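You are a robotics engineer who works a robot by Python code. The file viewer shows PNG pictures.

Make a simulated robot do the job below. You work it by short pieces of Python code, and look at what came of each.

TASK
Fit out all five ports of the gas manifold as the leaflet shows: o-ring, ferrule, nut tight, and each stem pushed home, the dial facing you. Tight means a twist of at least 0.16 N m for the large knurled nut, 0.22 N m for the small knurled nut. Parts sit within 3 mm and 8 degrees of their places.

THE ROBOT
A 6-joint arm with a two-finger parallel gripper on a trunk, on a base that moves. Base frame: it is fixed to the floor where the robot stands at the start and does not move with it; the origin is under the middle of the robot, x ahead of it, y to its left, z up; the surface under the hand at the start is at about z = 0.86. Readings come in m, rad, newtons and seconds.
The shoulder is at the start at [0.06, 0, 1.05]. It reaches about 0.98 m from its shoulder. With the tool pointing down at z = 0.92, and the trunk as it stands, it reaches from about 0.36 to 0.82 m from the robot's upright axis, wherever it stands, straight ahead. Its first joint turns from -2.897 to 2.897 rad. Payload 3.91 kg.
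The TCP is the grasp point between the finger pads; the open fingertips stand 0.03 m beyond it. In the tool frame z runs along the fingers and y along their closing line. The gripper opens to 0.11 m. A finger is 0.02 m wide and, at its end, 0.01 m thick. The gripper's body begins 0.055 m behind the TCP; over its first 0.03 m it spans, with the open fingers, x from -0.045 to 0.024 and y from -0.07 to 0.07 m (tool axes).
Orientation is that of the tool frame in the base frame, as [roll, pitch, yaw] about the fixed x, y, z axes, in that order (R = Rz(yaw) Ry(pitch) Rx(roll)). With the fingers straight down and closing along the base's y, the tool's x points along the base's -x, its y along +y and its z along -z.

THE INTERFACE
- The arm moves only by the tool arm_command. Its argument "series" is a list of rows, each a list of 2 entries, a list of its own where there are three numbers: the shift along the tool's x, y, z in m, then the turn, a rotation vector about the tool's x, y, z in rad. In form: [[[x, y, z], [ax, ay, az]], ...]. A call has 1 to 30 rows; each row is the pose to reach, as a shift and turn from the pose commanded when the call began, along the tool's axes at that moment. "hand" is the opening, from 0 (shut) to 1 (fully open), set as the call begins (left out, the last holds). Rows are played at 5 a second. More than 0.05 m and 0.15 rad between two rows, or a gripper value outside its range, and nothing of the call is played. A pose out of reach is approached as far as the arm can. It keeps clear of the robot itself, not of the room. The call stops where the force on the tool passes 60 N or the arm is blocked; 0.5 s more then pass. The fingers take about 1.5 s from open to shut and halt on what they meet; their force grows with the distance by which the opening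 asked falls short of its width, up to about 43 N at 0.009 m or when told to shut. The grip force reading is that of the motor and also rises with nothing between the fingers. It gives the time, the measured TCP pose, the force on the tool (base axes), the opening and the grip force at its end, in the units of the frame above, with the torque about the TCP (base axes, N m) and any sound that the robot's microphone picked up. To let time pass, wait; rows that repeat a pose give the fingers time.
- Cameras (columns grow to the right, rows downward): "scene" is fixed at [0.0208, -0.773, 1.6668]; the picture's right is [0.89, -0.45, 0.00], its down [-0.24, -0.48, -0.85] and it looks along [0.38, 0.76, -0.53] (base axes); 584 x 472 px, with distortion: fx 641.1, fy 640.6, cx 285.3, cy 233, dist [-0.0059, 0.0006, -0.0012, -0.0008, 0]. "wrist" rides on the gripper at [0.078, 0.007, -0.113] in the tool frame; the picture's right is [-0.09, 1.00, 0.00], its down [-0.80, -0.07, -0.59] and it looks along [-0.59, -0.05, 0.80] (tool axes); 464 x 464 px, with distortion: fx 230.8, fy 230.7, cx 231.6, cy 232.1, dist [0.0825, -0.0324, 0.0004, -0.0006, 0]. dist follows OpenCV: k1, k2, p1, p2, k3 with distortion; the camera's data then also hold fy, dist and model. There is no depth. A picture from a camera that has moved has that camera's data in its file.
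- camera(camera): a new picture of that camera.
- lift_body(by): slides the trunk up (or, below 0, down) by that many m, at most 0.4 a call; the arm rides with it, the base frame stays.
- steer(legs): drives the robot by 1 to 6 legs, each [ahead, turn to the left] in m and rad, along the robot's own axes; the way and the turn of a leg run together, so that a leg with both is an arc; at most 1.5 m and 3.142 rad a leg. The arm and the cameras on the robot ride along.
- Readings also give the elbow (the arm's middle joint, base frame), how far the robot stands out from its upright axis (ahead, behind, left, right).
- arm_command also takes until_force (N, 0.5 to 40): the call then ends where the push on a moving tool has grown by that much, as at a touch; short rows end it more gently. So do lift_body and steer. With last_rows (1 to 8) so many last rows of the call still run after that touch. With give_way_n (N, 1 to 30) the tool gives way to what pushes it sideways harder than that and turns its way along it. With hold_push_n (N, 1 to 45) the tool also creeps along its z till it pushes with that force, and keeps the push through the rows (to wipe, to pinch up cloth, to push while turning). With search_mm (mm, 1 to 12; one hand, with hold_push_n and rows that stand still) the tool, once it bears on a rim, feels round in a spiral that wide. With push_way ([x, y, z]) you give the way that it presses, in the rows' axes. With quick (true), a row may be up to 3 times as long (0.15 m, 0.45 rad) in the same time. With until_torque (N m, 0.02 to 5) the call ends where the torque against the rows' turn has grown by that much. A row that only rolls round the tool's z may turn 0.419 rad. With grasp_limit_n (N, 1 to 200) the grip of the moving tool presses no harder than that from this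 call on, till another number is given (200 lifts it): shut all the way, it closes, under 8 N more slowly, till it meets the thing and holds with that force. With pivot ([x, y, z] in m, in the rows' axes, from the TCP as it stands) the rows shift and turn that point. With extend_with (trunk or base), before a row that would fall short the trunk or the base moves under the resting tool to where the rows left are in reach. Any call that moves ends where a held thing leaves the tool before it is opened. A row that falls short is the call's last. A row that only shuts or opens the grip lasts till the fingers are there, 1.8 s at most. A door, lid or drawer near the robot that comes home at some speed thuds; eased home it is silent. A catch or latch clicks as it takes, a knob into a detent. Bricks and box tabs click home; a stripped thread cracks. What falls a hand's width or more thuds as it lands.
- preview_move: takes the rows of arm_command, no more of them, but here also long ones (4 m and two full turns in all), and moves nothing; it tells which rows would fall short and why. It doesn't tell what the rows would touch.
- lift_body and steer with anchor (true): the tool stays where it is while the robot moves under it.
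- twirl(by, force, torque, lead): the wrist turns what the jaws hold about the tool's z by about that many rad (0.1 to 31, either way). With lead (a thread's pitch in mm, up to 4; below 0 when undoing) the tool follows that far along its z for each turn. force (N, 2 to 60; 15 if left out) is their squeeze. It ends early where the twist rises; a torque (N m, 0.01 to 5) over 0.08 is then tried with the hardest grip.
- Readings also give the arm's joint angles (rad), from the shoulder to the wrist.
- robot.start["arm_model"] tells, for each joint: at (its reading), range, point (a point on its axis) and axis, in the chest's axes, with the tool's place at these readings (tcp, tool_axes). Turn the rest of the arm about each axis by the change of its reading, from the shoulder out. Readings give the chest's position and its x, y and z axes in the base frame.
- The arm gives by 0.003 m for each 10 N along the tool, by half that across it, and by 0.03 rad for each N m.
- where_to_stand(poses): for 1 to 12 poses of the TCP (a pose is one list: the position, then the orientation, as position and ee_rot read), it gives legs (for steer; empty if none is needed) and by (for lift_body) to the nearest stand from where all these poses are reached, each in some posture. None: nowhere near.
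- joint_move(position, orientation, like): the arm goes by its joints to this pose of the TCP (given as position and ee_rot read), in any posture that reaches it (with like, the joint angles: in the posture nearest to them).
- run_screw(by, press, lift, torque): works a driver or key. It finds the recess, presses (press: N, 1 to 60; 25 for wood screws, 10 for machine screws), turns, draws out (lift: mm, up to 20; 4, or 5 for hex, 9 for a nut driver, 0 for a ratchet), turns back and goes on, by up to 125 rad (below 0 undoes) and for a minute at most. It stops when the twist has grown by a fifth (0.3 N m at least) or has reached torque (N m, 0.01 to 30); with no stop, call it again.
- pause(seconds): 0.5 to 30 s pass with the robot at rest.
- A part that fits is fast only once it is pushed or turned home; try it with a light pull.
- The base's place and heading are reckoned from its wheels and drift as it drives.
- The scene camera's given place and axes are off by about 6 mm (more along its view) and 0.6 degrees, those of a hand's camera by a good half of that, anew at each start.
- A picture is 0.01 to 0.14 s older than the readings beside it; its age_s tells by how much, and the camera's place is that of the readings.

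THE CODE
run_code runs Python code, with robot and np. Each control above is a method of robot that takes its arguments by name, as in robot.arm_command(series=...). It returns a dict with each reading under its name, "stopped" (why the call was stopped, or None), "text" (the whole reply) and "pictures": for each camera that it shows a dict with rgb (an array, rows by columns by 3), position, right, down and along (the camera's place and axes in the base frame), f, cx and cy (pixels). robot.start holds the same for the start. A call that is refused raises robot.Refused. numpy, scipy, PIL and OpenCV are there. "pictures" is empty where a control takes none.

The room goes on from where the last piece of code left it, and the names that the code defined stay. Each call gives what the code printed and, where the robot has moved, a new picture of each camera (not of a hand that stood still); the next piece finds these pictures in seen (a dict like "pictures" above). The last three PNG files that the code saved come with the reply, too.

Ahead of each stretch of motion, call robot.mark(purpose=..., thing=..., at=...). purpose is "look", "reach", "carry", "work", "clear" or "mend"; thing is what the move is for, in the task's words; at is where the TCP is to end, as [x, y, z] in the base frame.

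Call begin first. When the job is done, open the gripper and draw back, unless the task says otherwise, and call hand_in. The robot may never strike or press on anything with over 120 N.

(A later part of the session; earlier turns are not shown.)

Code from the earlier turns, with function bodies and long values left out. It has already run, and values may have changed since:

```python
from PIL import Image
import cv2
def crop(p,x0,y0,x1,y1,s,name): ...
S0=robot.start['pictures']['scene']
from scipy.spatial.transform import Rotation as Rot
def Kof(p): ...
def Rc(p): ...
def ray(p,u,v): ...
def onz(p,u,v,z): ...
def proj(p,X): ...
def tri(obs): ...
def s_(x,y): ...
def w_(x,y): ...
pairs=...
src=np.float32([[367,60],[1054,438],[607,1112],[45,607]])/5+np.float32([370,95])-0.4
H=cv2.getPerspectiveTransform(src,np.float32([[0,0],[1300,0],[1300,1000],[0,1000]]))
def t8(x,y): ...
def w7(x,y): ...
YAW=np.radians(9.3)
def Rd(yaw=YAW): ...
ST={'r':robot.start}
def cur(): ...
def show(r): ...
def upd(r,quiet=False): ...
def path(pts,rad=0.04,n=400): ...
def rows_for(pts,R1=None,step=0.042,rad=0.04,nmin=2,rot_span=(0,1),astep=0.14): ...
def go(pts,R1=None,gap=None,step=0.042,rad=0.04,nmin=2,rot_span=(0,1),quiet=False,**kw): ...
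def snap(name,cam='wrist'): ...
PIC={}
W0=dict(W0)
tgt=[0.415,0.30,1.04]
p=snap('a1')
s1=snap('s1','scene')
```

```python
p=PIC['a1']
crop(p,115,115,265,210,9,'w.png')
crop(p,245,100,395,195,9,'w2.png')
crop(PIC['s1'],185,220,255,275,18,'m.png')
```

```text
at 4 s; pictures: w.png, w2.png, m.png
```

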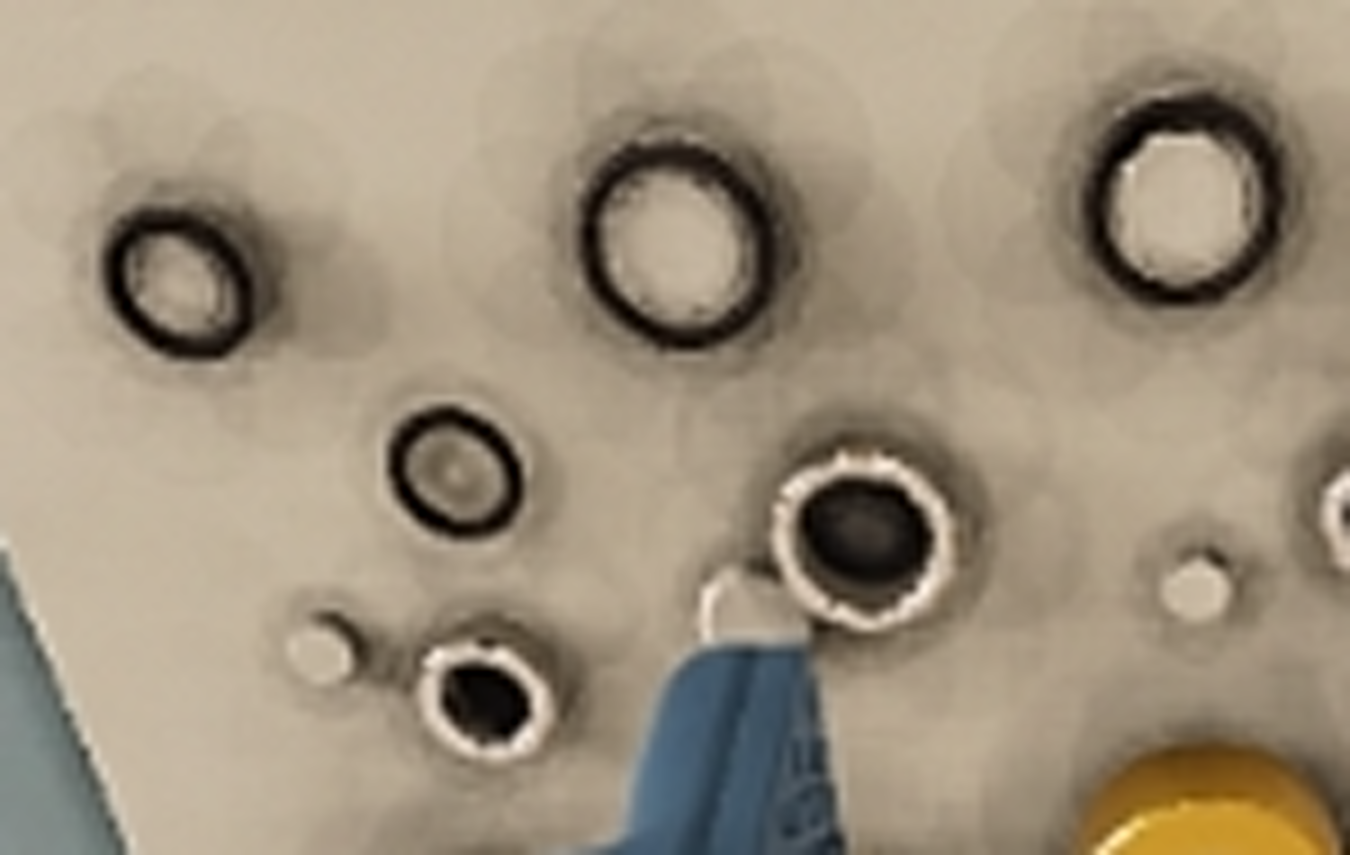

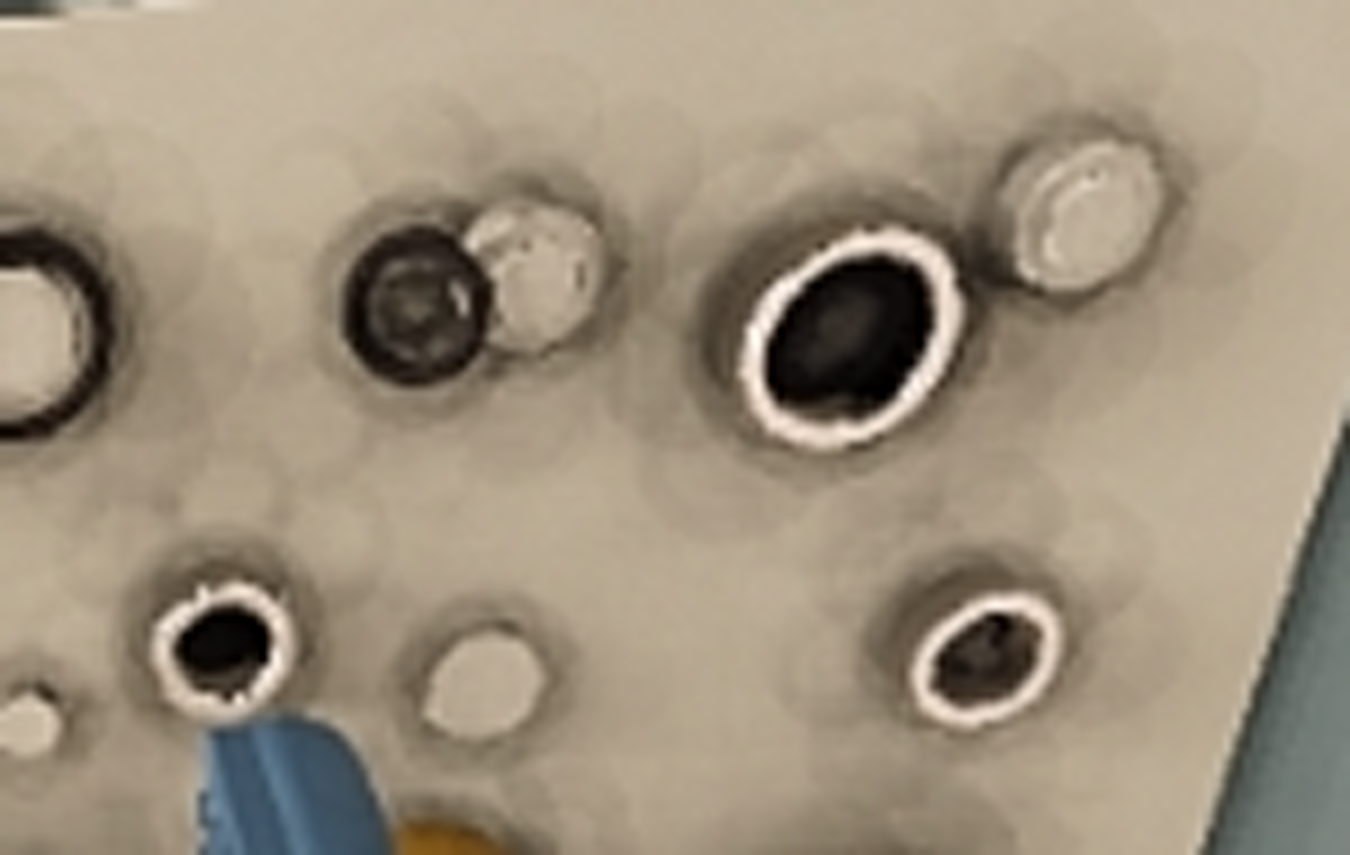

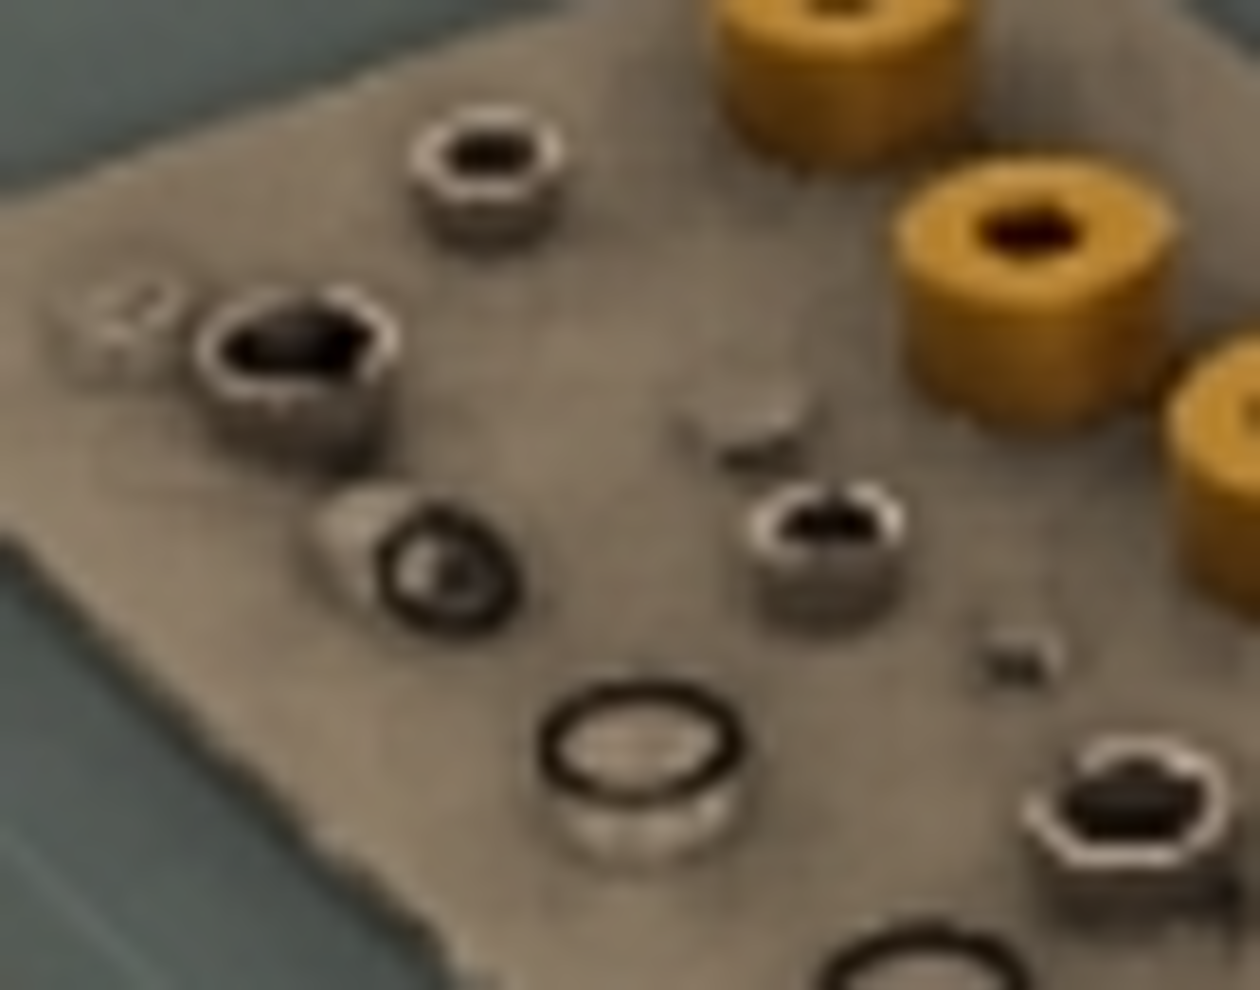

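```python
from scipy.ndimage import map_coordinates, gaussian_filter1d
from scipy.optimize import least_squares
def gray(p): return p['rgb'].astype(float)@[0.3,0.5,0.2]
def rays(p,uv):
    x=cv2.undistortPoints(np.asarray(uv,float).reshape(-1,1,2),Kof(p),np.array(p['dist']))[:,0]
    d=np.c_[x,np.ones(len(x))]@Rc(p).T
    return d/np.linalg.norm(d,axis=1)[:,None]
def plane(p,uv,z):
    d=rays(p,uv);o=np.array(p['position']); return o+d*((z-o[2])/d[:,2])[:,None]
def circfit(P):
    c0=P[:,:2].mean(0)
    f=lambda q: np.linalg.norm(P[:,:2]-q[:2],axis=1)-q[2]
    r=least_squares(f,[*c0,np.linalg.norm(P[:,:2]-c0,axis=1).mean()],loss='soft_l1',f_scale=0.0002)
    return r.x,np.std(f(r.x))
def ringpts(p,c,r,mode,w=0.003,angs=None,img=None,it=3):
    """mode: dark/bright ridge, or up/down edge (going outward). returns pixel pts, circle"""
    g=gray(p) if img is None else img
    c=np.array(c,float)
    if angs is None: angs=np.arange(0,360,7.5)
    for k in range(it):
        rr=np.linspace(r-w,r+w,61); uv=[]
        for a in np.radians(angs):
            d=np.array([np.cos(a),np.sin(a),0]); U=proj(p,c+rr[:,None]*d)
            v=map_coordinates(g,[U[:,1],U[:,0]],order=3 if False else 1)
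            v=gaussian_filter1d(v,0.0003/(rr[1]-rr[0]),mode='nearest')
            s={'dark':-v,'bright':v,'up':np.gradient(v),'down':-np.gradient(v)}[mode]
            i=int(np.argmax(s))
            if i<2 or i>58: continue
            th=s[i]-0.5*(s[i]-max(s[:i].min(),s[i:].min()))
            lo=i
            while lo>0 and s[lo-1]>th: lo-=1
            hi=i
            while hi<60 and s[hi+1]>th: hi+=1
            ww=s[lo:hi+1]-th+1e-9; ri=(rr[lo:hi+1]*ww).sum()/ww.sum()
            uv.append(proj(p,c+ri*d)[0])
        uv=np.array(uv); q,sd=circfit(plane(p,uv,c[2])); c[:2]=q[:2]; r=q[2]
    return uv,c,r,sd
def A(x,y): return (115+(x+.5)/9-.5,115+(y+.5)/9-.5)
def B(x,y): return (245+(x+.5)/9-.5,100+(y+.5)/9-.5)
p=PIC['a1']; s1=PIC['s1']
for k,(uv,z,r,m) in {'oS1':(A(178,283),.876,.007,'dark'),'oS2':(A(455,470),.869,.007,'dark'),'oL1':(A(678,246),.876,.0105,'dark'),'oL2':(A(1185,198),.876,.0105,'dark'),
   'fS1':(A(487,702),.877,.007,'bright'),'fL1':(A(864,540),.877,.0105,'bright'),'fS2':(B(222,650),.877,.007,'bright'),'fL2':(B(852,338),.877,.0105,'bright'),'fS3':(B(987,658),.877,.007,'bright')}.items():
    U,c,rr,sd=ringpts(p,onz(p,*uv,z),r,m)
    U2,c2,rr2,sd2=ringpts(s1,c,rr,m,w=0.005)
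    X=tri([(p,*proj(p,c)[0]),(s1,*proj(s1,c2)[0])])
    print(k,c,round(rr,4),round(sd,5),'| scene',c2,round(rr2,4),'| tri',*X)
for n in ('w0','a1'):
    q=PIC[n]; print(q['R'].T@(q['position']-q['tcp']), (q['R'].T@Rc(q)).T)
crop(p,160,165,330,275,8,'w.png')
crop(W0,60,165,420,285,4,'w2.png')
```

```text
oS1 [0.4268 0.1871 0.876 ] 0.0079 0.00013 | scene [0.4264 0.1896 0.876 ] 0.008 | tri [0.4259 0.1878 0.8776] [0.0003, 0.0003]
oS2 [0.4514 0.2171 0.869 ] 0.0078 8e-05 | scene [0.4509 0.2188 0.869 ] 0.0076 | tri [0.4506 0.2175 0.8702] [0.0003, 0.0003]
oL1 [0.4169 0.2501 0.876 ] 0.0111 0.00013 | scene [0.4159 0.2523 0.876 ] 0.0111 | tri [0.4158 0.2505 0.8775] [0.0006, 0.0006]
oL2 [0.407  0.3135 0.876 ] 0.011 0.00022 | scene [0.4052 0.3151 0.876 ] 0.0112 | tri [0.4057 0.3136 0.8772] [0.001, 0.001]
fS1 [0.482  0.2196 0.877 ] 0.0081 0.00024 | scene [0.482  0.2219 0.877 ] 0.0083 | tri [0.4811 0.22   0.8786] [0.0, 0.0]
fL1 [0.4534 0.2738 0.877 ] 0.0112 0.00025 | scene [0.4525 0.2764 0.877 ] 0.0114 | tri [0.452  0.274  0.8789] [0.0005, 0.0005]
fS2 [0.4444 0.3461 0.877 ] 0.0081 0.00029 | scene [0.4433 0.3479 0.877 ] 0.0084 | tri [0.4431 0.3458 0.8786] [0.0006, 0.0006]
fL2 [0.4007 0.416  0.877 ] 0.0113 0.00019 | scene [0.3991 0.4168 0.877 ] 0.0118 | tri [0.3997 0.4158 0.8776] [0.0009, 0.0009]
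fS3 [0.4397 0.4485 0.877 ] 0.0081 0.00014 | scene [0.4375 0.4492 0.877 ] 0.0091 | tri [0.4382 0.448  0.8779] [0.0011, 0.0011]
[ 0.0771  0.0069 -0.1119] [[-0.0894  0.996   0.004 ]
 [-0.801  -0.0696 -0.5946]
 [-0.5919 -0.0564  0.804 ]]
[ 0.0782  0.0066 -0.1126] [[-0.0892  0.996  -0.0007]
 [-0.801  -0.0721 -0.5943]
 [-0.592  -0.0524  0.8042]]
at 4 s; pictures: w.png, w2.png
```

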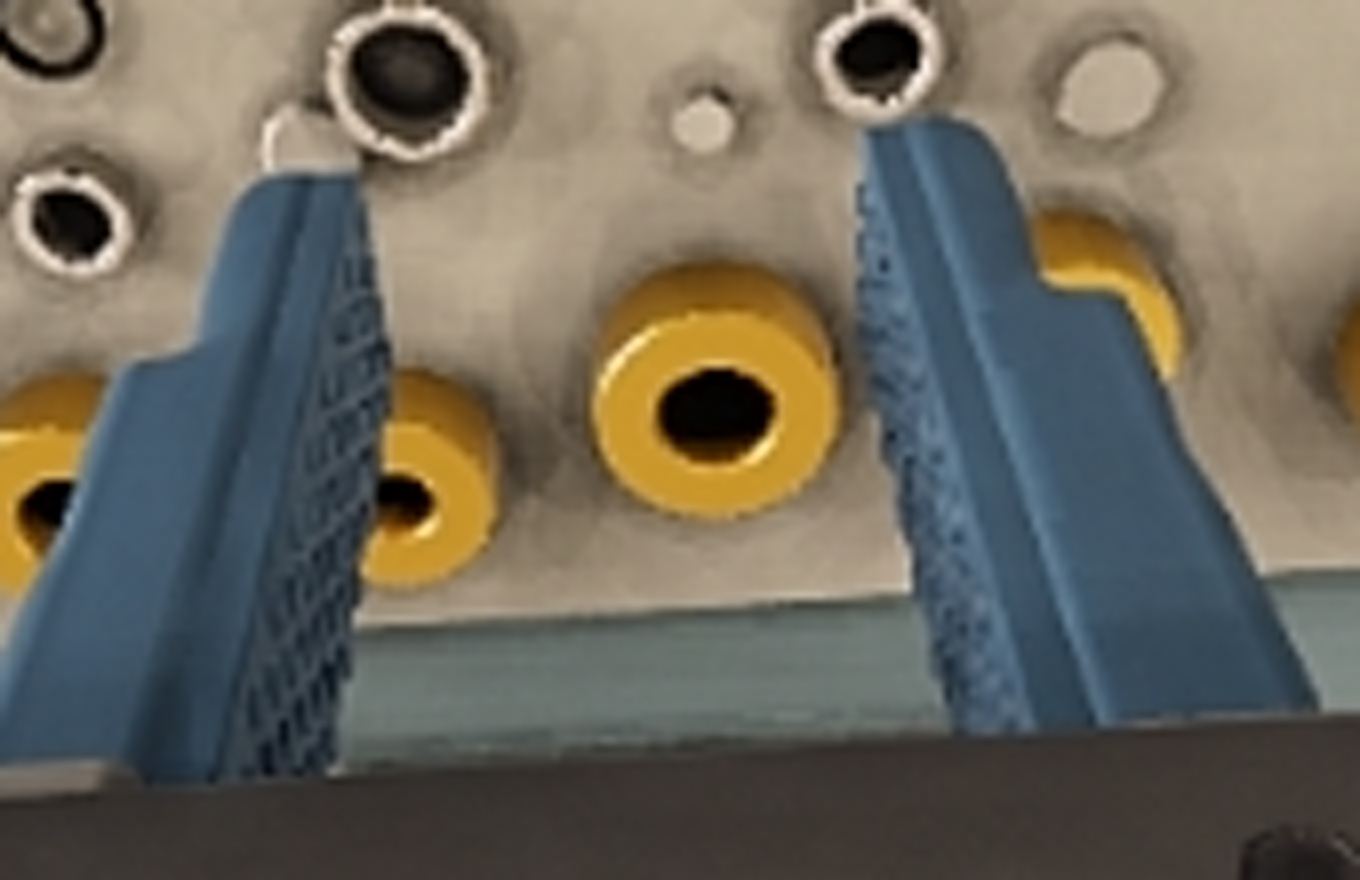

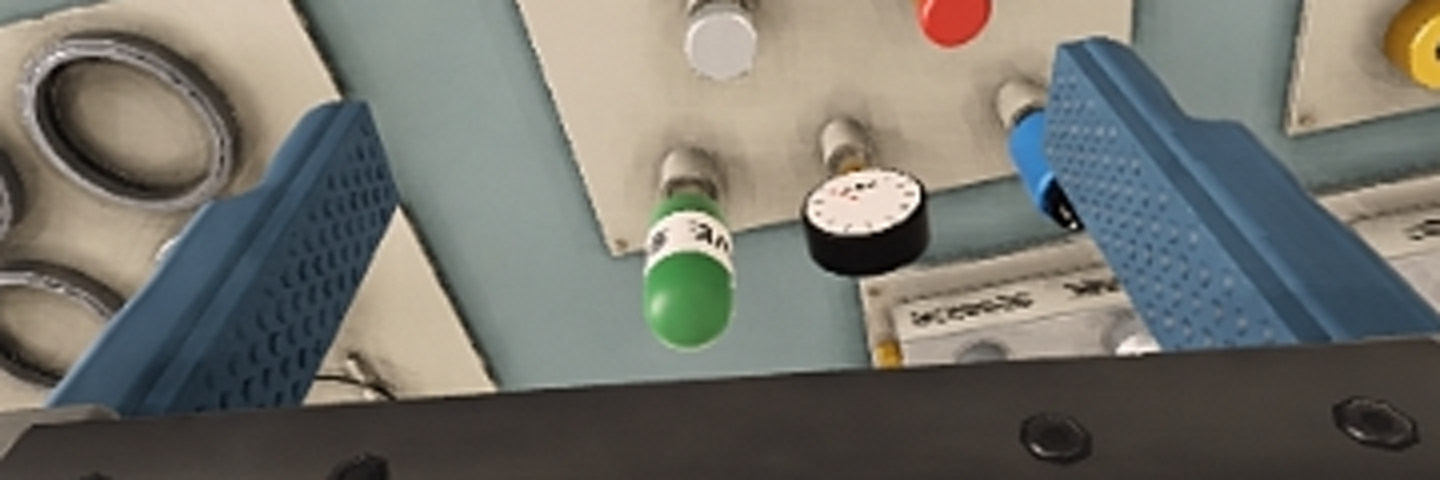

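```python
TC=np.array([0.0778,0.0068,-0.1125]); RC=np.array([[-0.0893,0.996,0.0015],[-0.801,-0.0709,-0.5945],[-0.592,-0.0544,0.8041]]).T
u,s,vt=np.linalg.svd(RC);RC=u@vt
def toolcam(p,TC_=None,RC_=None):
    q=dict(p); q['position']=TC if TC_ is None else TC_; M=RC if RC_ is None else RC_
    q['right'],q['down'],q['along']=M.T; return q
q=toolcam(PIC['a1'])
for g,(l,r) in {0.0396:((204.3,186.4),(267.8,180.6)),0.1099:((151.1,190.1),(324.4,175.9))}.items():
    print(g,proj(q,[[0.01,-g/2,0.03],[0.01,g/2,0.03],[-0.01,-g/2,0.03],[-0.01,g/2,0.03]]).ravel(),l,r)
    print(onz(q,*l,0.03),onz(q,*r,0.03))
def camtool(p):
    R=Rc(p)@RC.T; return p['position']-R@TC,R
for n in ('w0','a1'):
    t,R=camtool(PIC[n]); print(n,t,Rot.from_matrix(R).as_euler('xyz'),PIC[n]['tcp'],Rot.from_matrix(PIC[n]['R']).as_euler('xyz'))
AM=robot.start['arm_model']
def fk(r):
    q=np.array(r['joint angles'])-np.array(AM['at']); p=np.array(AM['tcp']); R=np.array(AM['tool_axes']).T
    for i in range(6,-1,-1):
        a=np.array(AM['axis'][i]); 
        if np.linalg.norm(a)<.5: continue
        M=Rot.from_rotvec(a/np.linalg.norm(a)*q[i]).as_matrix(); c=np.array(AM['point'][i]); p=c+M@(p-c); R=M@R
    C=np.array(r['chest axes']).T
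    return np.array(r['chest position'])+C@p, C@R
for r in (robot.start,ST['r']):
    t,R=fk(r); print(t,Rot.from_matrix(R).as_euler('xyz'))
r=robot.camera(camera='wrist'); print(r.keys(), r['text'], r['pictures']['wrist']['position'],PIC['a1']['position'], seen['wrist']['position'])
print(np.abs(r['pictures']['wrist']['rgb'].astype(int)-PIC['a1']['rgb']).mean())
```

```text
0.0396 [201.5939 189.7986 260.5253 184.9747 206.2412 214.9073 260.8879 210.7674] (204.3, 186.4) (267.8, 180.6)
[ 0.0123 -0.0176  0.03  ] [0.0126 0.0246 0.03  ]
0.1099 [149.9902 193.6745 314.9352 180.1526 158.3866 218.4034 311.2029 206.8197] (151.1, 190.1) (324.4, 175.9)
[ 0.0125 -0.0534  0.03  ] [0.0123 0.0605 0.03  ]
w0 [ 0.4162 -0.108   1.1703] [-3.1408 -0.0001 -3.1411] [ 0.4155 -0.1078  1.1709] [ 3.14   0.    -3.141]
a1 [0.4154 0.2989 1.0386] [-3.1373 -0.     -2.9828] [0.4158 0.2989 1.0385] [-3.135  0.    -2.983]
[ 0.4156 -0.1082  1.1693] [ 3.1414 -0.0003 -3.1416]
[0.4156 0.299  1.0386] [-3.135  -0.0001 -2.9866]
dict_keys(['stopped', 'text', 'taken', 'pictures']) taken [0.3374 0.2938 1.1511] [0.3374 0.2938 1.1511] [0.3374 0.2938 1.1511]
8.979355553904082
at 4 s; pictures: none, as the robot has not moved
```

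```python
def snap(name,cam='wrist',n=4):
    ims=[]
    for i in range(n):
        r=robot.camera(camera=cam); p=dict(r['pictures'][cam]); ims.append(p['rgb'].astype(float))
    p['raw']=ims
    p['rgb']=np.clip(np.mean(ims,0)+.5,0,255).astype(np.uint8)
    p['tcp'],p['R']=cur(); p['gap']=ST['r']['finger_gap']; p['name']=name; p['cam']=cam; p['fk']=fk(ST['r'])
    PIC[name]=p; return p
p=snap('a1'); print([im.mean() for im in p['raw']], np.std(p['raw'][0]/p['raw'][0].mean()-p['raw'][1]/p['raw'][1].mean())*100)
s1=snap('s1','scene',8)
go([[0.4105,0.311,1.0],[0.4105,0.311,0.95]],Rd(),gap=0.038)
p=snap('a2')
def poses(p):
    t,R=camtool(p)
    for nm,(a,b) in {'cam':(t,R),'read':(p['tcp'],p['R']),'fk':p['fk']}.items():
        print(nm,a,Rot.from_matrix(b@Rd().T).as_rotvec())
poses(PIC['a1']);poses(p)
crop(p,0,40,464,290,3,'w.png')
crop(p,170,110,300,230,9,'w2.png')
```

```text
[np.float64(130.35413415328972), np.float64(124.165632431629), np.float64(139.52815813267935), np.float64(136.81741261642887)] 0.8802424263635539
t 4.9 pos [0.4111, 0.3111, 0.9505] rot [3.137, -0.003, -2.976] F [-1.4, -0.3, 0.2] T [-0.02, -0.02, -0.02] gap 0.0377 gf 0.0 stopped None
   > joints allow a turn about the tool's z of: [2.443, -3.491]
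cam [0.4154 0.2989 1.0386] [-0.0043 -0.0007 -0.0036]
read [0.4158 0.2989 1.0385] [-0.0065 -0.0011 -0.0037]
fk [0.4156 0.299  1.0386] [-0.0066 -0.0009 -0.0073]
cam [0.4109 0.3115 0.9489] [0.0057 0.0031 0.0041]
read [0.4111 0.3111 0.9505] [0.004  0.0037 0.0033]
fk [0.4109 0.311  0.9489] [0.0051 0.0036 0.002 ]
at 5 s; pictures: scene, wrist, w.png, w2.png
```

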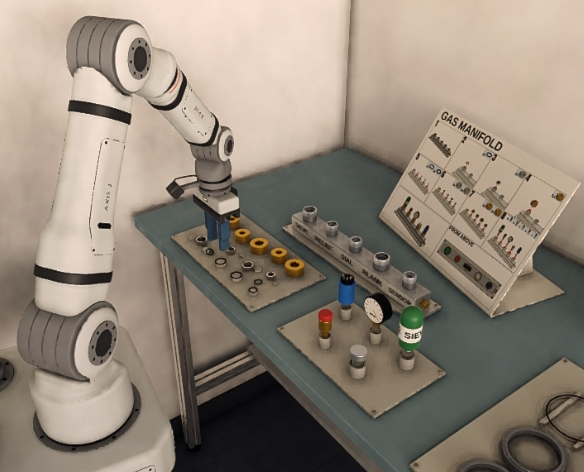

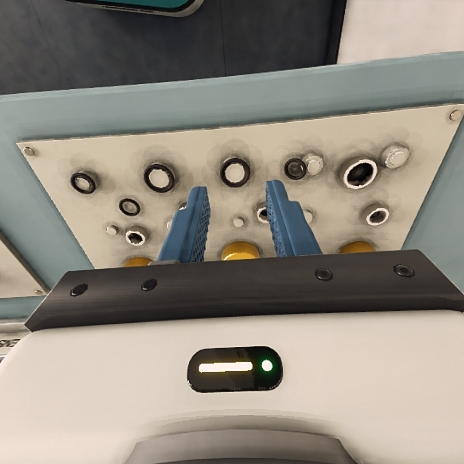

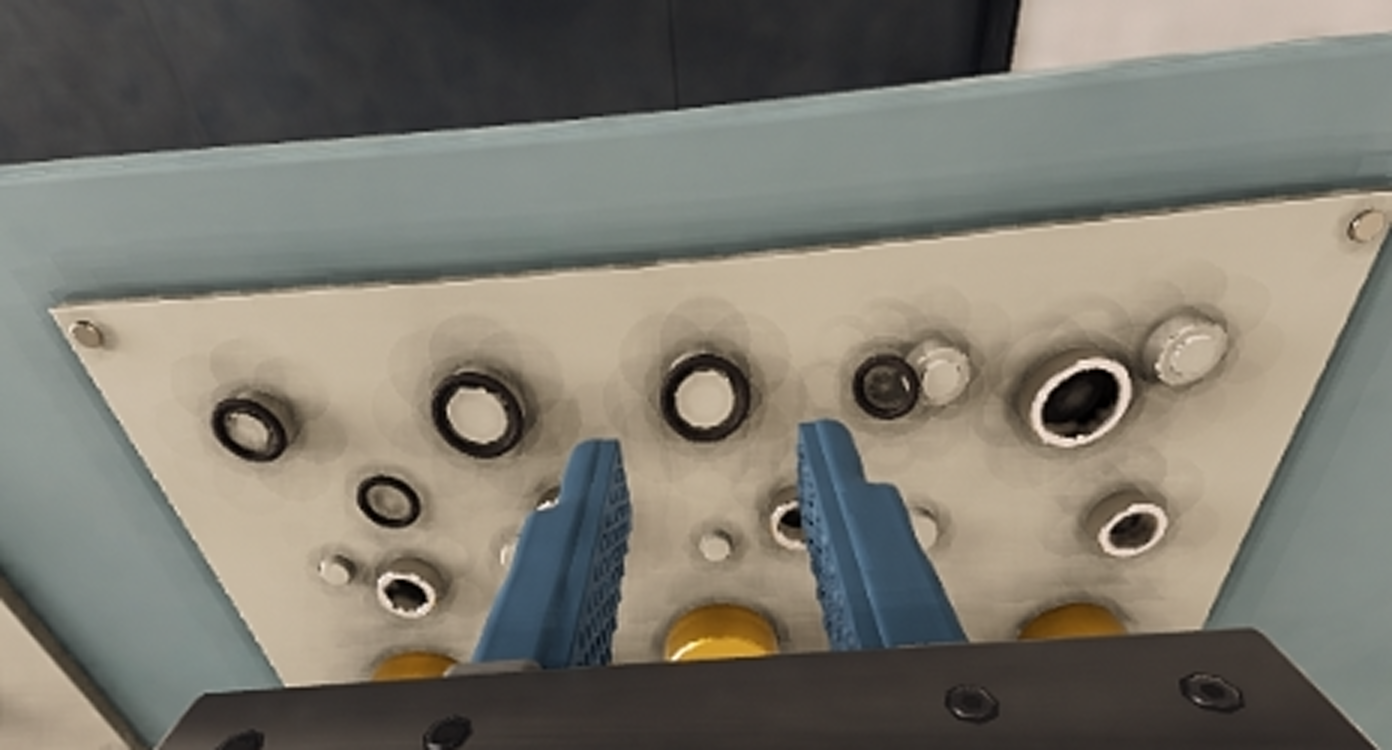

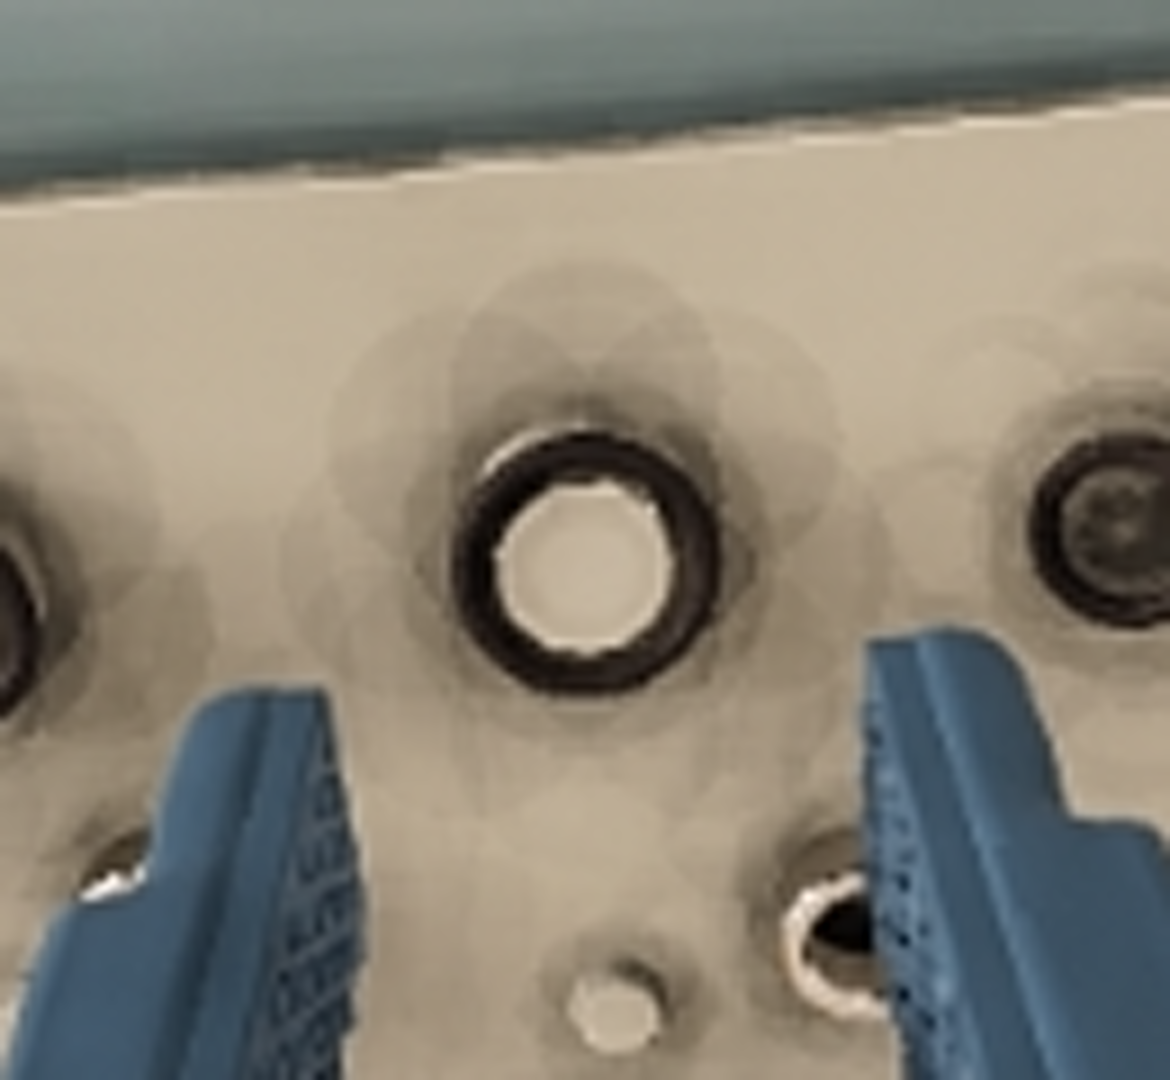

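```python
OBS={}  # (view,landmark)->(uv,sigma)
LM={}
HE=np.zeros(6) # hand-eye correction in tool frame: dt, drot
VIEW={}
SC=np.zeros(6)
def camof(p,he=None,dv=None):
    """corrected camera dict"""
    he=HE if he is None else he
    q=dict(p)
    if p['cam']=='wrist':
        t,R=camtool(p)
        if dv is None: dv=VIEW.get(p['name'],np.zeros(6))
        t=t+dv[:3]; R=Rot.from_rotvec(dv[3:]).as_matrix()@R
        M=R@Rot.from_rotvec(he[3:]).as_matrix()@RC; q['position']=t+R@(TC+he[:3]); q['tt'],q['tR']=t,R
    else:
        if dv is None: dv=SC
        M=Rot.from_rotvec(dv[3:]).as_matrix()@Rc(p); q['position']=p['position']+dv[:3]
    q['right'],q['down'],q['along']=M.T
    return q
def C(n): return camof(PIC[n])
def toolview(he=None):
    he=HE if he is None else he
    return toolcam(PIC['a1'],TC+he[:3],Rot.from_rotvec(he[3:]).as_matrix()@RC)
PIC['s1']['cam']='scene'
RINGS={'oS1':([0.4268,0.1871,0.876],.0079,'dark'),'oS2':([0.4514,0.2171,0.869],.0078,'dark'),'oL1':([0.4169,0.2501,0.876],.0111,'dark'),'oL2':([0.407,0.3135,0.876],.011,'dark'),
'fS1':([0.482,0.2196,0.877],.0081,'bright'),'fL1':([0.4534,0.2738,0.877],.0112,'bright'),'fS2':([0.4444,0.3461,0.877],.0081,'bright'),'fL2':([0.4007,0.416,0.877],.0113,'bright'),'fS3':([0.4397,0.4485,0.877],.0081,'bright')}
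DRAW={}
def obs_ring(v,k,c=None,r=None,m=None,w=0.003,sig=0.2,angs=None,img=None,store=True):
    p=C(v)
    if c is None: c=LM.get(k,RINGS[k][0])
    if r is None: r=RINGS[k][1]
    if m is None: m=RINGS[k][2]
    U,c,rr,sd=ringpts(p,c,r,m,w=w,angs=angs,img=img)
    if store: OBS[v,k]=(proj(p,c)[0],sig)
    DRAW.setdefault(v,{})[k]=U
    print(v,k,c,'r',round(rr,5),'sd',round(sd,5),len(U)); return c,rr
def drawn(v,x0,y0,x1,y1,s,name,extra=None):
    im=cv2.resize(np.ascontiguousarray(PIC[v]['rgb'][y0:y1,x0:x1]),None,fx=s,fy=s,interpolation=cv2.INTER_CUBIC)
    L=list(DRAW.get(v,{}).values())
    for U in L:
        for a in U: cv2.circle(im,(int((a[0]-x0+.5)*s),int((a[1]-y0+.5)*s)),1,(255,0,0),-1)
    for U in (extra or []):
        for a in np.atleast_2d(U): cv2.circle(im,(int((a[0]-x0+.5)*s),int((a[1]-y0+.5)*s)),1,(0,255,0),-1)
    Image.fromarray(im).save(name)
for k in RINGS:
    obs_ring('a1',k); obs_ring('s1',k,w=0.005,sig=0.35)
    if k not in('fL1','fS2'): obs_ring('a2',k,w=0.004)
    if k in('oS1','oS2','fS1'): obs_ring('w0',k,w=0.005,sig=0.3)
drawn('a2',60,135,260,260,7,'w.png'); drawn('a2',220,125,420,250,7,'w2.png')
```

```text
a1 oS1 [0.4268 0.1871 0.876 ] r 0.00785 sd 0.00013 48
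s1 oS1 [0.4264 0.1896 0.876 ] r 0.00798 sd 0.00029 48
a2 oS1 [0.4279 0.1879 0.876 ] r 0.00774 sd 0.00017 48
w0 oS1 [0.4265 0.1905 0.876 ] r 0.0078 sd 0.0001 48
a1 oS2 [0.4514 0.2171 0.869 ] r 0.00781 sd 8e-05 48
s1 oS2 [0.4509 0.2188 0.869 ] r 0.00759 sd 0.00028 48
a2 oS2 [0.4523 0.218  0.869 ] r 0.0078 sd 9e-05 48
w0 oS2 [0.4514 0.2197 0.869 ] r 0.00788 sd 0.0001 48
a1 oL1 [0.4169 0.2501 0.876 ] r 0.01113 sd 0.00013 48
s1 oL1 [0.4159 0.2523 0.876 ] r 0.01107 sd 0.00023 48
a2 oL1 [0.418  0.2509 0.876 ] r 0.01068 sd 0.00025 48
a1 oL2 [0.407  0.3135 0.876 ] r 0.01097 sd 0.00022 48
s1 oL2 [0.4052 0.3151 0.876 ] r 0.01123 sd 0.00023 48
a2 oL2 [0.4079 0.3142 0.876 ] r 0.01065 sd 0.00019 48
a1 fS1 [0.482  0.2196 0.877 ] r 0.0081 sd 0.00024 48
s1 fS1 [0.482 0.222 0.877] r 0.00828 sd 0.00051 47
a2 fS1 [0.4829 0.2204 0.877 ] r 0.00808 sd 0.00028 48
w0 fS1 [0.4824 0.2227 0.877 ] r 0.00829 sd 0.00021 48
a1 fL1 [0.4534 0.2738 0.877 ] r 0.01124 sd 0.00026 48
s1 fL1 [0.4525 0.2764 0.877 ] r 0.01141 sd 0.00056 43
a1 fS2 [0.4444 0.3461 0.877 ] r 0.00811 sd 0.00028 48
s1 fS2 [0.4433 0.3479 0.877 ] r 0.00835 sd 0.0005 47
a1 fL2 [0.4007 0.416  0.877 ] r 0.01134 sd 0.00019 48
s1 fL2 [0.3991 0.4169 0.877 ] r 0.01181 sd 0.00096 44
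a2 fL2 [0.402  0.4167 0.877 ] r 0.01136 sd 0.00018 48
a1 fS3 [0.4397 0.4485 0.877 ] r 0.00814 sd 0.00014 48
s1 fS3 [0.4376 0.4491 0.877 ] r 0.00913 sd 0.00057 48
a2 fS3 [0.4409 0.4492 0.877 ] r 0.00823 sd 0.00019 48
at 5 s; pictures: w.png, w2.png
```

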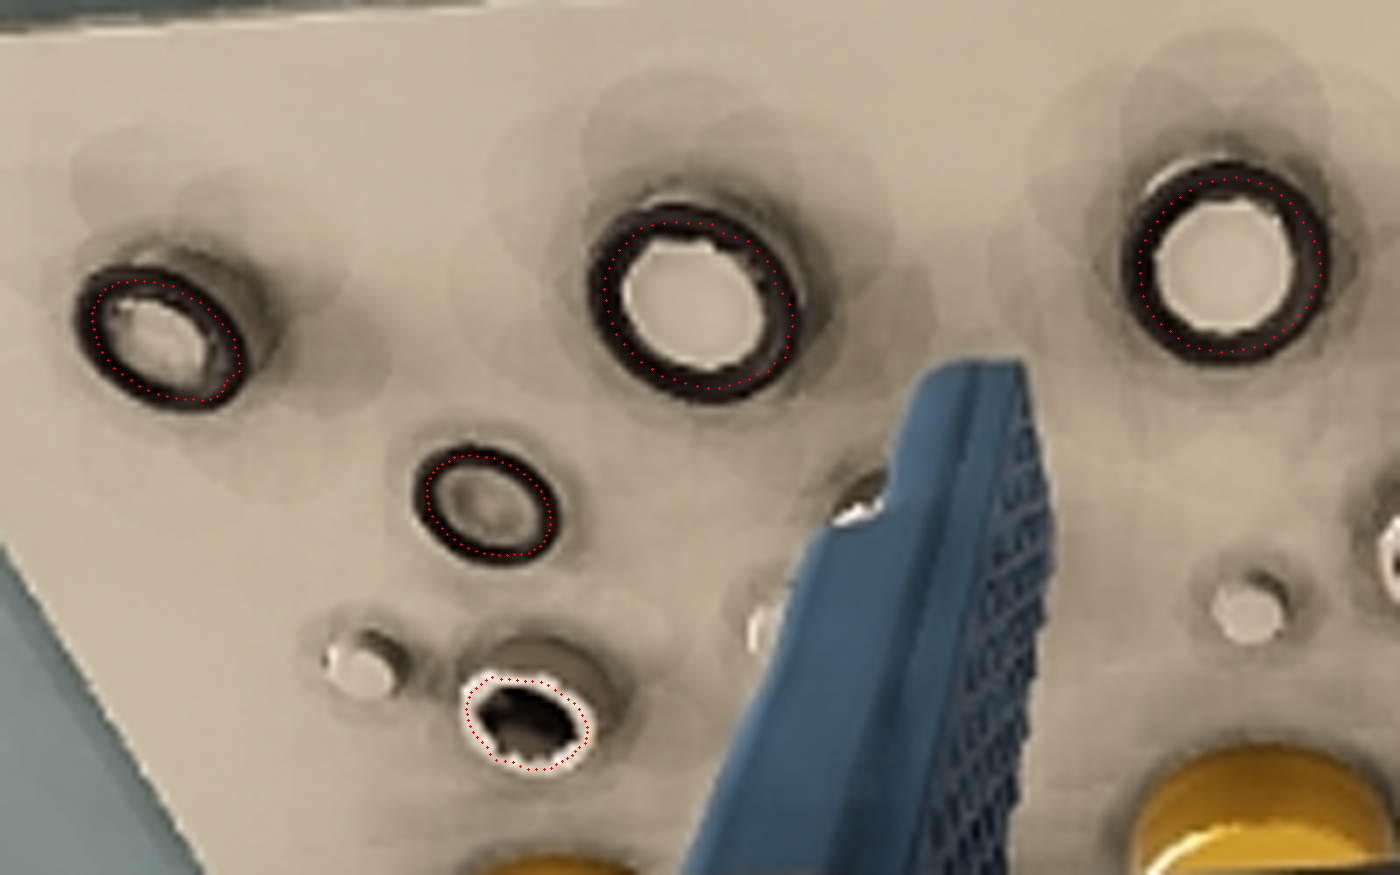

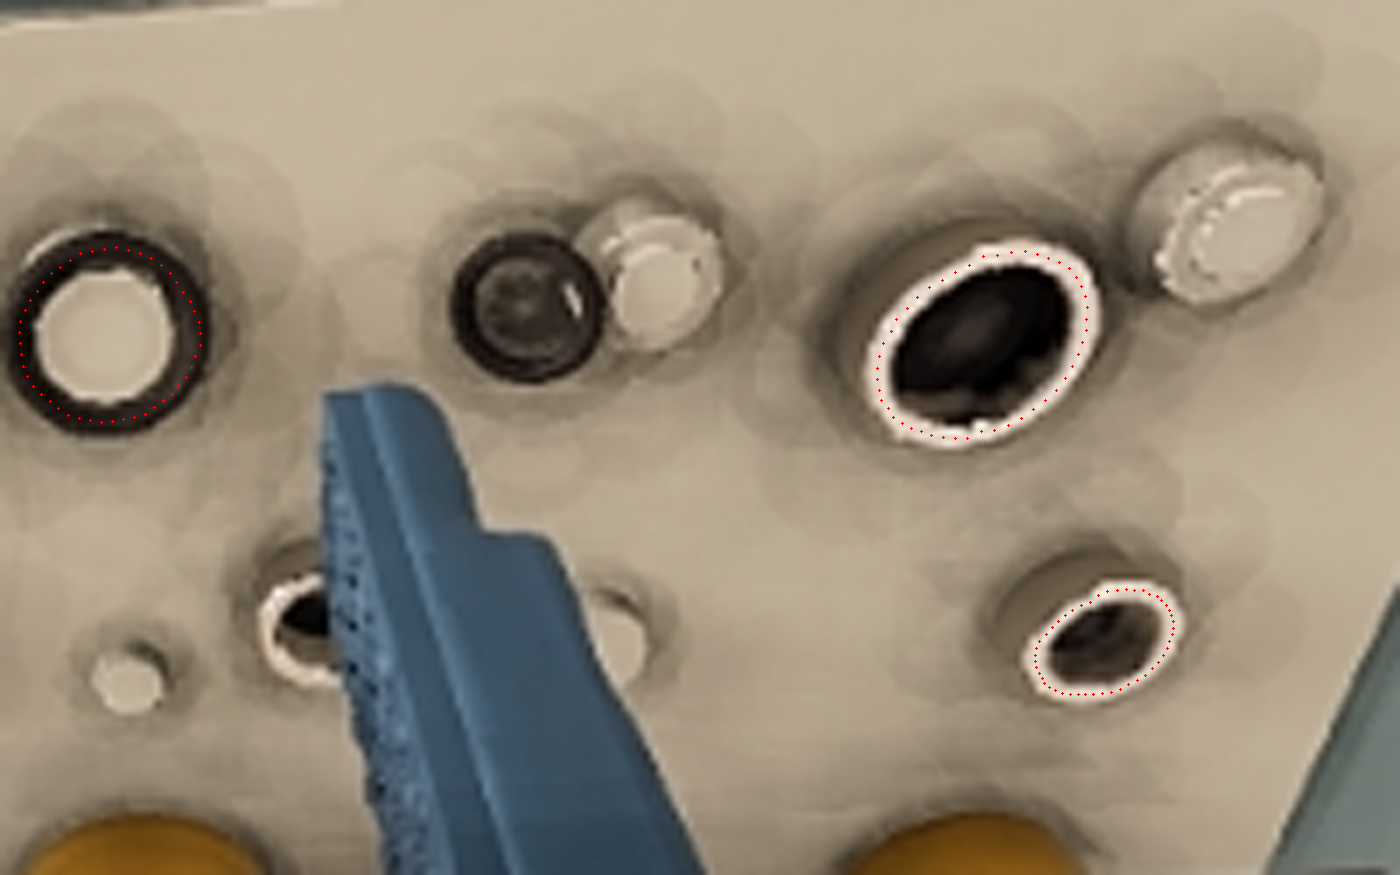

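```python
FC=[(0.0396,(204.3,186.4),(267.8,180.6)),(0.1099,(151.1,190.1),(324.4,175.9)),
    (0.0377,(170+326.5/9-.5,110+690.5/9-.5),(170+868.5/9-.5,110+641.5/9-.5))]
for k in RINGS: LM[k]=np.array(RINGS[k][0],float)
def P3(v,k,uv,sig=0.5,z=None):
    OBS[v,k]=(np.array(uv,float),sig)
    if k not in LM: LM[k]=onz(C(v),*uv,z)
for k,(a,b) in pairs.items():
    if 'screw' in k and 'manif' not in k or k in('red top','blank top','nut5 top'):
        P3('w0',k,w_(*b)[1:],0.4,0.87 if 'screw' in k else 0.92); P3('s1',k,s_(*a)[1:],0.4)
def c3(x,y,y0=0): return ((x+.5)/3-.5,y0+(y+.5)/3-.5)
P3('a1','parts screw FR',c3(294,367),.4); P3('a1','parts screw BR',c3(444,732),.4); P3('a1','parts screw FL',c3(1218,272),.4,.87); P3('a1','parts screw BL',c3(1086,692),.4,.87)
P3('a1','stemtray screw FL',c3(76,411),.4)
P3('a2','parts screw FR',c3(86,333,40),.4);P3('a2','parts screw FL',c3(1366,226,40),.4)
P3('s1','parts screw FL',t8(37,252)[1:],.4);P3('s1','parts screw BL',t8(546,70)[1:],.4)
EXTRA=[]  # extra residual functions f(lm,he,views)
def BA(sp=0.0004,sr=0.0015,verbose=True):
    global HE,SC,FE
    vs=sorted({v for v,k in OBS if PIC[v]['cam']=='wrist'}); ks=sorted({k for v,k in OBS})
    byv={}
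    for (v,k),(uv,s) in OBS.items(): byv.setdefault(v,[]).append((k,uv,s))
    x0=np.r_[HE,SC,0.001,np.concatenate([VIEW.get(v,np.zeros(6)) for v in vs]),np.concatenate([LM[k] for k in ks])]
    def un(x):
        return x[:6],x[6:12],x[12],{v:x[13+6*i:19+6*i] for i,v in enumerate(vs)},{k:x[13+6*len(vs)+3*i:][:3] for i,k in enumerate(ks)}
    def f(x):
        he,sc,e,V,L=un(x); r=[he[:3]/0.003,he[3:]/0.006,sc[:3]/0.007,sc[3:]/0.01,[e/0.001]]
        for v in vs: r+= [V[v][:3]/sp,V[v][3:]/sr]
        for v,o in byv.items():
            q=camof(PIC[v],he,V[v] if v in V else sc)
            U=proj(q,[L[k] for k,_,_ in o]); r.append(((U-np.array([u for _,u,_ in o]))/np.array([s for _,_,s in o])[:,None]).ravel())
        q=toolview(he)
        for g,l,rr in FC: r.append((proj(q,[[0.01,-g/2-e,0.03],[0.01,g/2+e,0.03]])-np.array([l,rr])).ravel()/0.5)
        for ex in EXTRA: r.append(np.atleast_1d(ex(L,he,V)))
        return np.concatenate(r)
    res=least_squares(f,x0,x_scale=0.001,loss='soft_l1',f_scale=2)
    HE,SC,FE,V,L=un(res.x); VIEW.update(V); LM.update(L)
    cov=np.linalg.pinv(res.jac.T@res.jac); sd=np.sqrt(np.diag(cov)); s=un(sd)
    print('rms',np.sqrt(np.mean(res.fun**2)),'HE',HE,'+-',s[0],'e',FE,'SC',SC)
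    if verbose:
        for v in vs: print(v,V[v])
        for k in ks: print(k,L[k],s[4][k])
    return s
_=BA()
```

```text
rms 0.470106104491194 HE [-0.0031 -0.0029  0.0031  0.0037 -0.0045  0.0016] +- [0.0007 0.0005 0.001  0.0024 0.004  0.0023] e 0.00082829629096387 SC [-0.0065 -0.0051 -0.002   0.0013 -0.0015 -0.0097]
a1 [ 0.0003  0.0004  0.0001  0.0006 -0.0002 -0.0001]
a2 [-0.0003 -0.0004 -0.     -0.0007 -0.0001  0.0006]
w0 [ 0.0001  0.     -0.0001 -0.      0.0001 -0.0004]
blank top [ 0.4969 -0.1065  0.9188] [0.0015 0.0009 0.0023]
fL1 [0.4585 0.271  0.8748] [0.001  0.0006 0.0016]
fL2 [0.4061 0.413  0.8744] [0.0009 0.001  0.0021]
fS1 [0.4873 0.2167 0.8746] [0.0009 0.0007 0.0014]
fS2 [0.4497 0.3433 0.8745] [0.001  0.0006 0.0019]
fS3 [0.4454 0.4459 0.8737] [0.0011 0.0012 0.0021]
nut5 top [0.5427 0.2143 0.8837] [0.0024 0.0037 0.0039]
oL1 [0.422  0.2475 0.8736] [0.0008 0.0006 0.0015]
oL2 [0.4122 0.3107 0.8733] [0.0008 0.0005 0.0017]
oS1 [0.4318 0.1845 0.8741] [0.0009 0.0007 0.0013]
oS2 [0.4567 0.2142 0.8662] [0.0009 0.0007 0.0014]
parts screw BL [0.5342 0.4952 0.8656] [0.0021 0.0024 0.003 ]
parts screw BR [0.5849 0.1729 0.8649] [0.0012 0.001  0.0016]
parts screw FL [0.3608 0.4681 0.8645] [0.0008 0.0019 0.0026]
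parts screw FR [0.4116 0.1452 0.8647] [0.0009 0.0008 0.0013]
red top [ 0.4824 -0.0182  0.9396] [0.0014 0.001  0.0024]
stemtray screw BR [ 0.6289 -0.1699  0.8658] [0.0023 0.0013 0.0027]
stemtray screw FL [0.435  0.0598 0.8642] [0.0011 0.001  0.0014]
stemtray screw FR [ 0.4748 -0.1939  0.8646] [0.0017 0.0011 0.0023]
at 5 s; pictures: none, as the robot has not moved
```

```python
def compose(cmd,row):
    p,R=cmd; return p+R@np.array(row[0]), R@Rot.from_rotvec(row[1]).as_matrix()
cmd=(np.array([0.4157,-0.108,1.170]),Rd(0))
for src,t in ((PIC['w0'],[0.415,0.30,1.04]),(PIC['a1'],[0.4105,0.311,0.95])):
    cmd=compose(cmd,[src['R'].T@(np.array(t)-src['tcp']),Rot.from_matrix(src['R'].T@Rd()).as_rotvec()])
    print(cmd[0],Rot.from_matrix(cmd[1]@Rd().T).as_rotvec())
ST['cmd']=cmd
def meas():
    r=ST['r']; a,Ra=cur(); b,Rb=fk(r)
    return (a+b)/2, Rot.from_matrix([Ra,Rb]).mean().as_matrix()
def rows_for(pts,R1=None,step=0.042,rad=0.04,nmin=2,rot_span=(0,1),astep=0.14,lin=False):
    p0,R0=ST['cmd']
    if R1 is None: R1=R0
    P,s=path([p0]+list(pts),rad); L=s[-1]
    rv=Rot.from_matrix(R0.T@R1).as_rotvec()
    for n in range(nmin,31):
        t=np.arange(1,n+1)/n
        a=min(0.5,max(0.25,2.0/n)); vm=1/(1-a)
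        u=t if lin else np.where(t<a,vm*t*t/(2*a),np.where(t>1-a,1-vm*(1-t)**2/(2*a),vm*(t-a/2)))
        w=np.clip((u-rot_span[0])/(rot_span[1]-rot_span[0]),0,1)
        if np.diff(np.r_[0,u]).max()*L<=step and np.diff(np.r_[0,w]).max()*np.linalg.norm(rv)<=astep: break
    rows=[]
    for ui,wi in zip(u,w):
        p=np.array([np.interp(ui*L,s,P[:,k]) for k in range(3)])
        rows.append([list(map(float,R0.T@(p-p0))),list(map(float,rv*wi))])
    return rows
def play(rows,gap=None,quiet=False,**kw):
    if gap is not None: kw['hand']=float(np.clip(gap/0.11,0,1))
    r=upd(robot.arm_command(series=rows,**kw),quiet)
    new=compose(ST['cmd'],rows[-1])
    m,Rm=meas()
    if r['stopped'] or 'hold_push_n' in kw or 'give_way_n' in kw:
        ST['cmd']=(m,new[1] if np.linalg.norm(rows[-1][1])<0.02 else Rm); ST['lost']=True
    else: ST['cmd']=new
    if not quiet: print('   meas',m,'meas-cmd',(m-ST['cmd'][0])*1000,'rot err',Rot.from_matrix(Rm@ST['cmd'][1].T).as_rotvec())
    return r
def go(pts,R1=None,gap=None,step=0.042,rad=0.04,nmin=2,rot_span=(0,1),lin=False,quiet=False,**kw):
    if np.ndim(pts)==1: pts=[pts]
    return play(rows_for(pts,R1,step,rad,nmin,rot_span,lin=lin),gap,quiet,**kw)
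def grip(gap,n=1,**kw): return play([[[0,0,0],[0,0,0]]]*n,gap,**kw)
o=LM['oL2']
go([o[0],o[1],0.901],Rd(),step=0.016)
p=snap('a3');poses(p)
go([o[0],o[1],0.890],lin=True,step=0.001,until_force=2.5)
p=snap('a4');poses(p)
crop(p,170,130,300,250,9,'w2.png')
```

```text
[0.4154 0.2996 1.0385] [-0.0016 -0.     -0.0006]
[0.41   0.3121 0.95  ] [0.0049 0.0011 0.0031]
t 6.5 pos [0.4131, 0.3126, 0.8999] rot [3.137, -0.003, -2.977] F [1.0, 0.7, -0.2] T [0.0, 0.01, -0.03] gap 0.0377 gf 0.0 stopped None
   > joints allow a turn about the tool's z of: [2.443, -3.491]
   meas [0.4126 0.3113 0.9   ] meas-cmd [ 0.4686  0.6189 -1.0417] rot err [0.0045 0.0031 0.0028]
cam [0.4123 0.3107 0.8994] [0.0057 0.0024 0.0039]
read [0.4131 0.3126 0.8999] [0.004  0.0037 0.0023]
fk [0.4122 0.3101 0.9   ] [0.005  0.0024 0.0034]
t 8.4 pos [0.4123, 0.3122, 0.8968] rot [3.137, -0.003, -2.976] F [0.5, -0.2, 1.1] T [0.0, 0.0, -0.03] gap 0.0377 gf 0.1 stopped stopped in row 7: the force on the tool changed by as much as was asked; the commanded pose now lies on the row's line, as far along as the tool got
   > joints allow a turn about the tool's z of: [2.443, -3.491]
   > stopped in row 7: the force on the tool changed by as much as was asked; the commanded pose now lies on the row's line, as far along as the tool got
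   meas [0.4123 0.3112 0.8963] meas-cmd [0. 0. 0.] rot err [0.0042 0.0034 0.0023]
cam [0.4113 0.3114 0.8961] [0.008  0.0016 0.004 ]
read [0.4123 0.3122 0.8968] [0.004  0.0037 0.0033]
fk [0.4123 0.3101 0.8958] [0.0043 0.003  0.0013]
at 8 s; pictures: scene, wrist, w2.png
```

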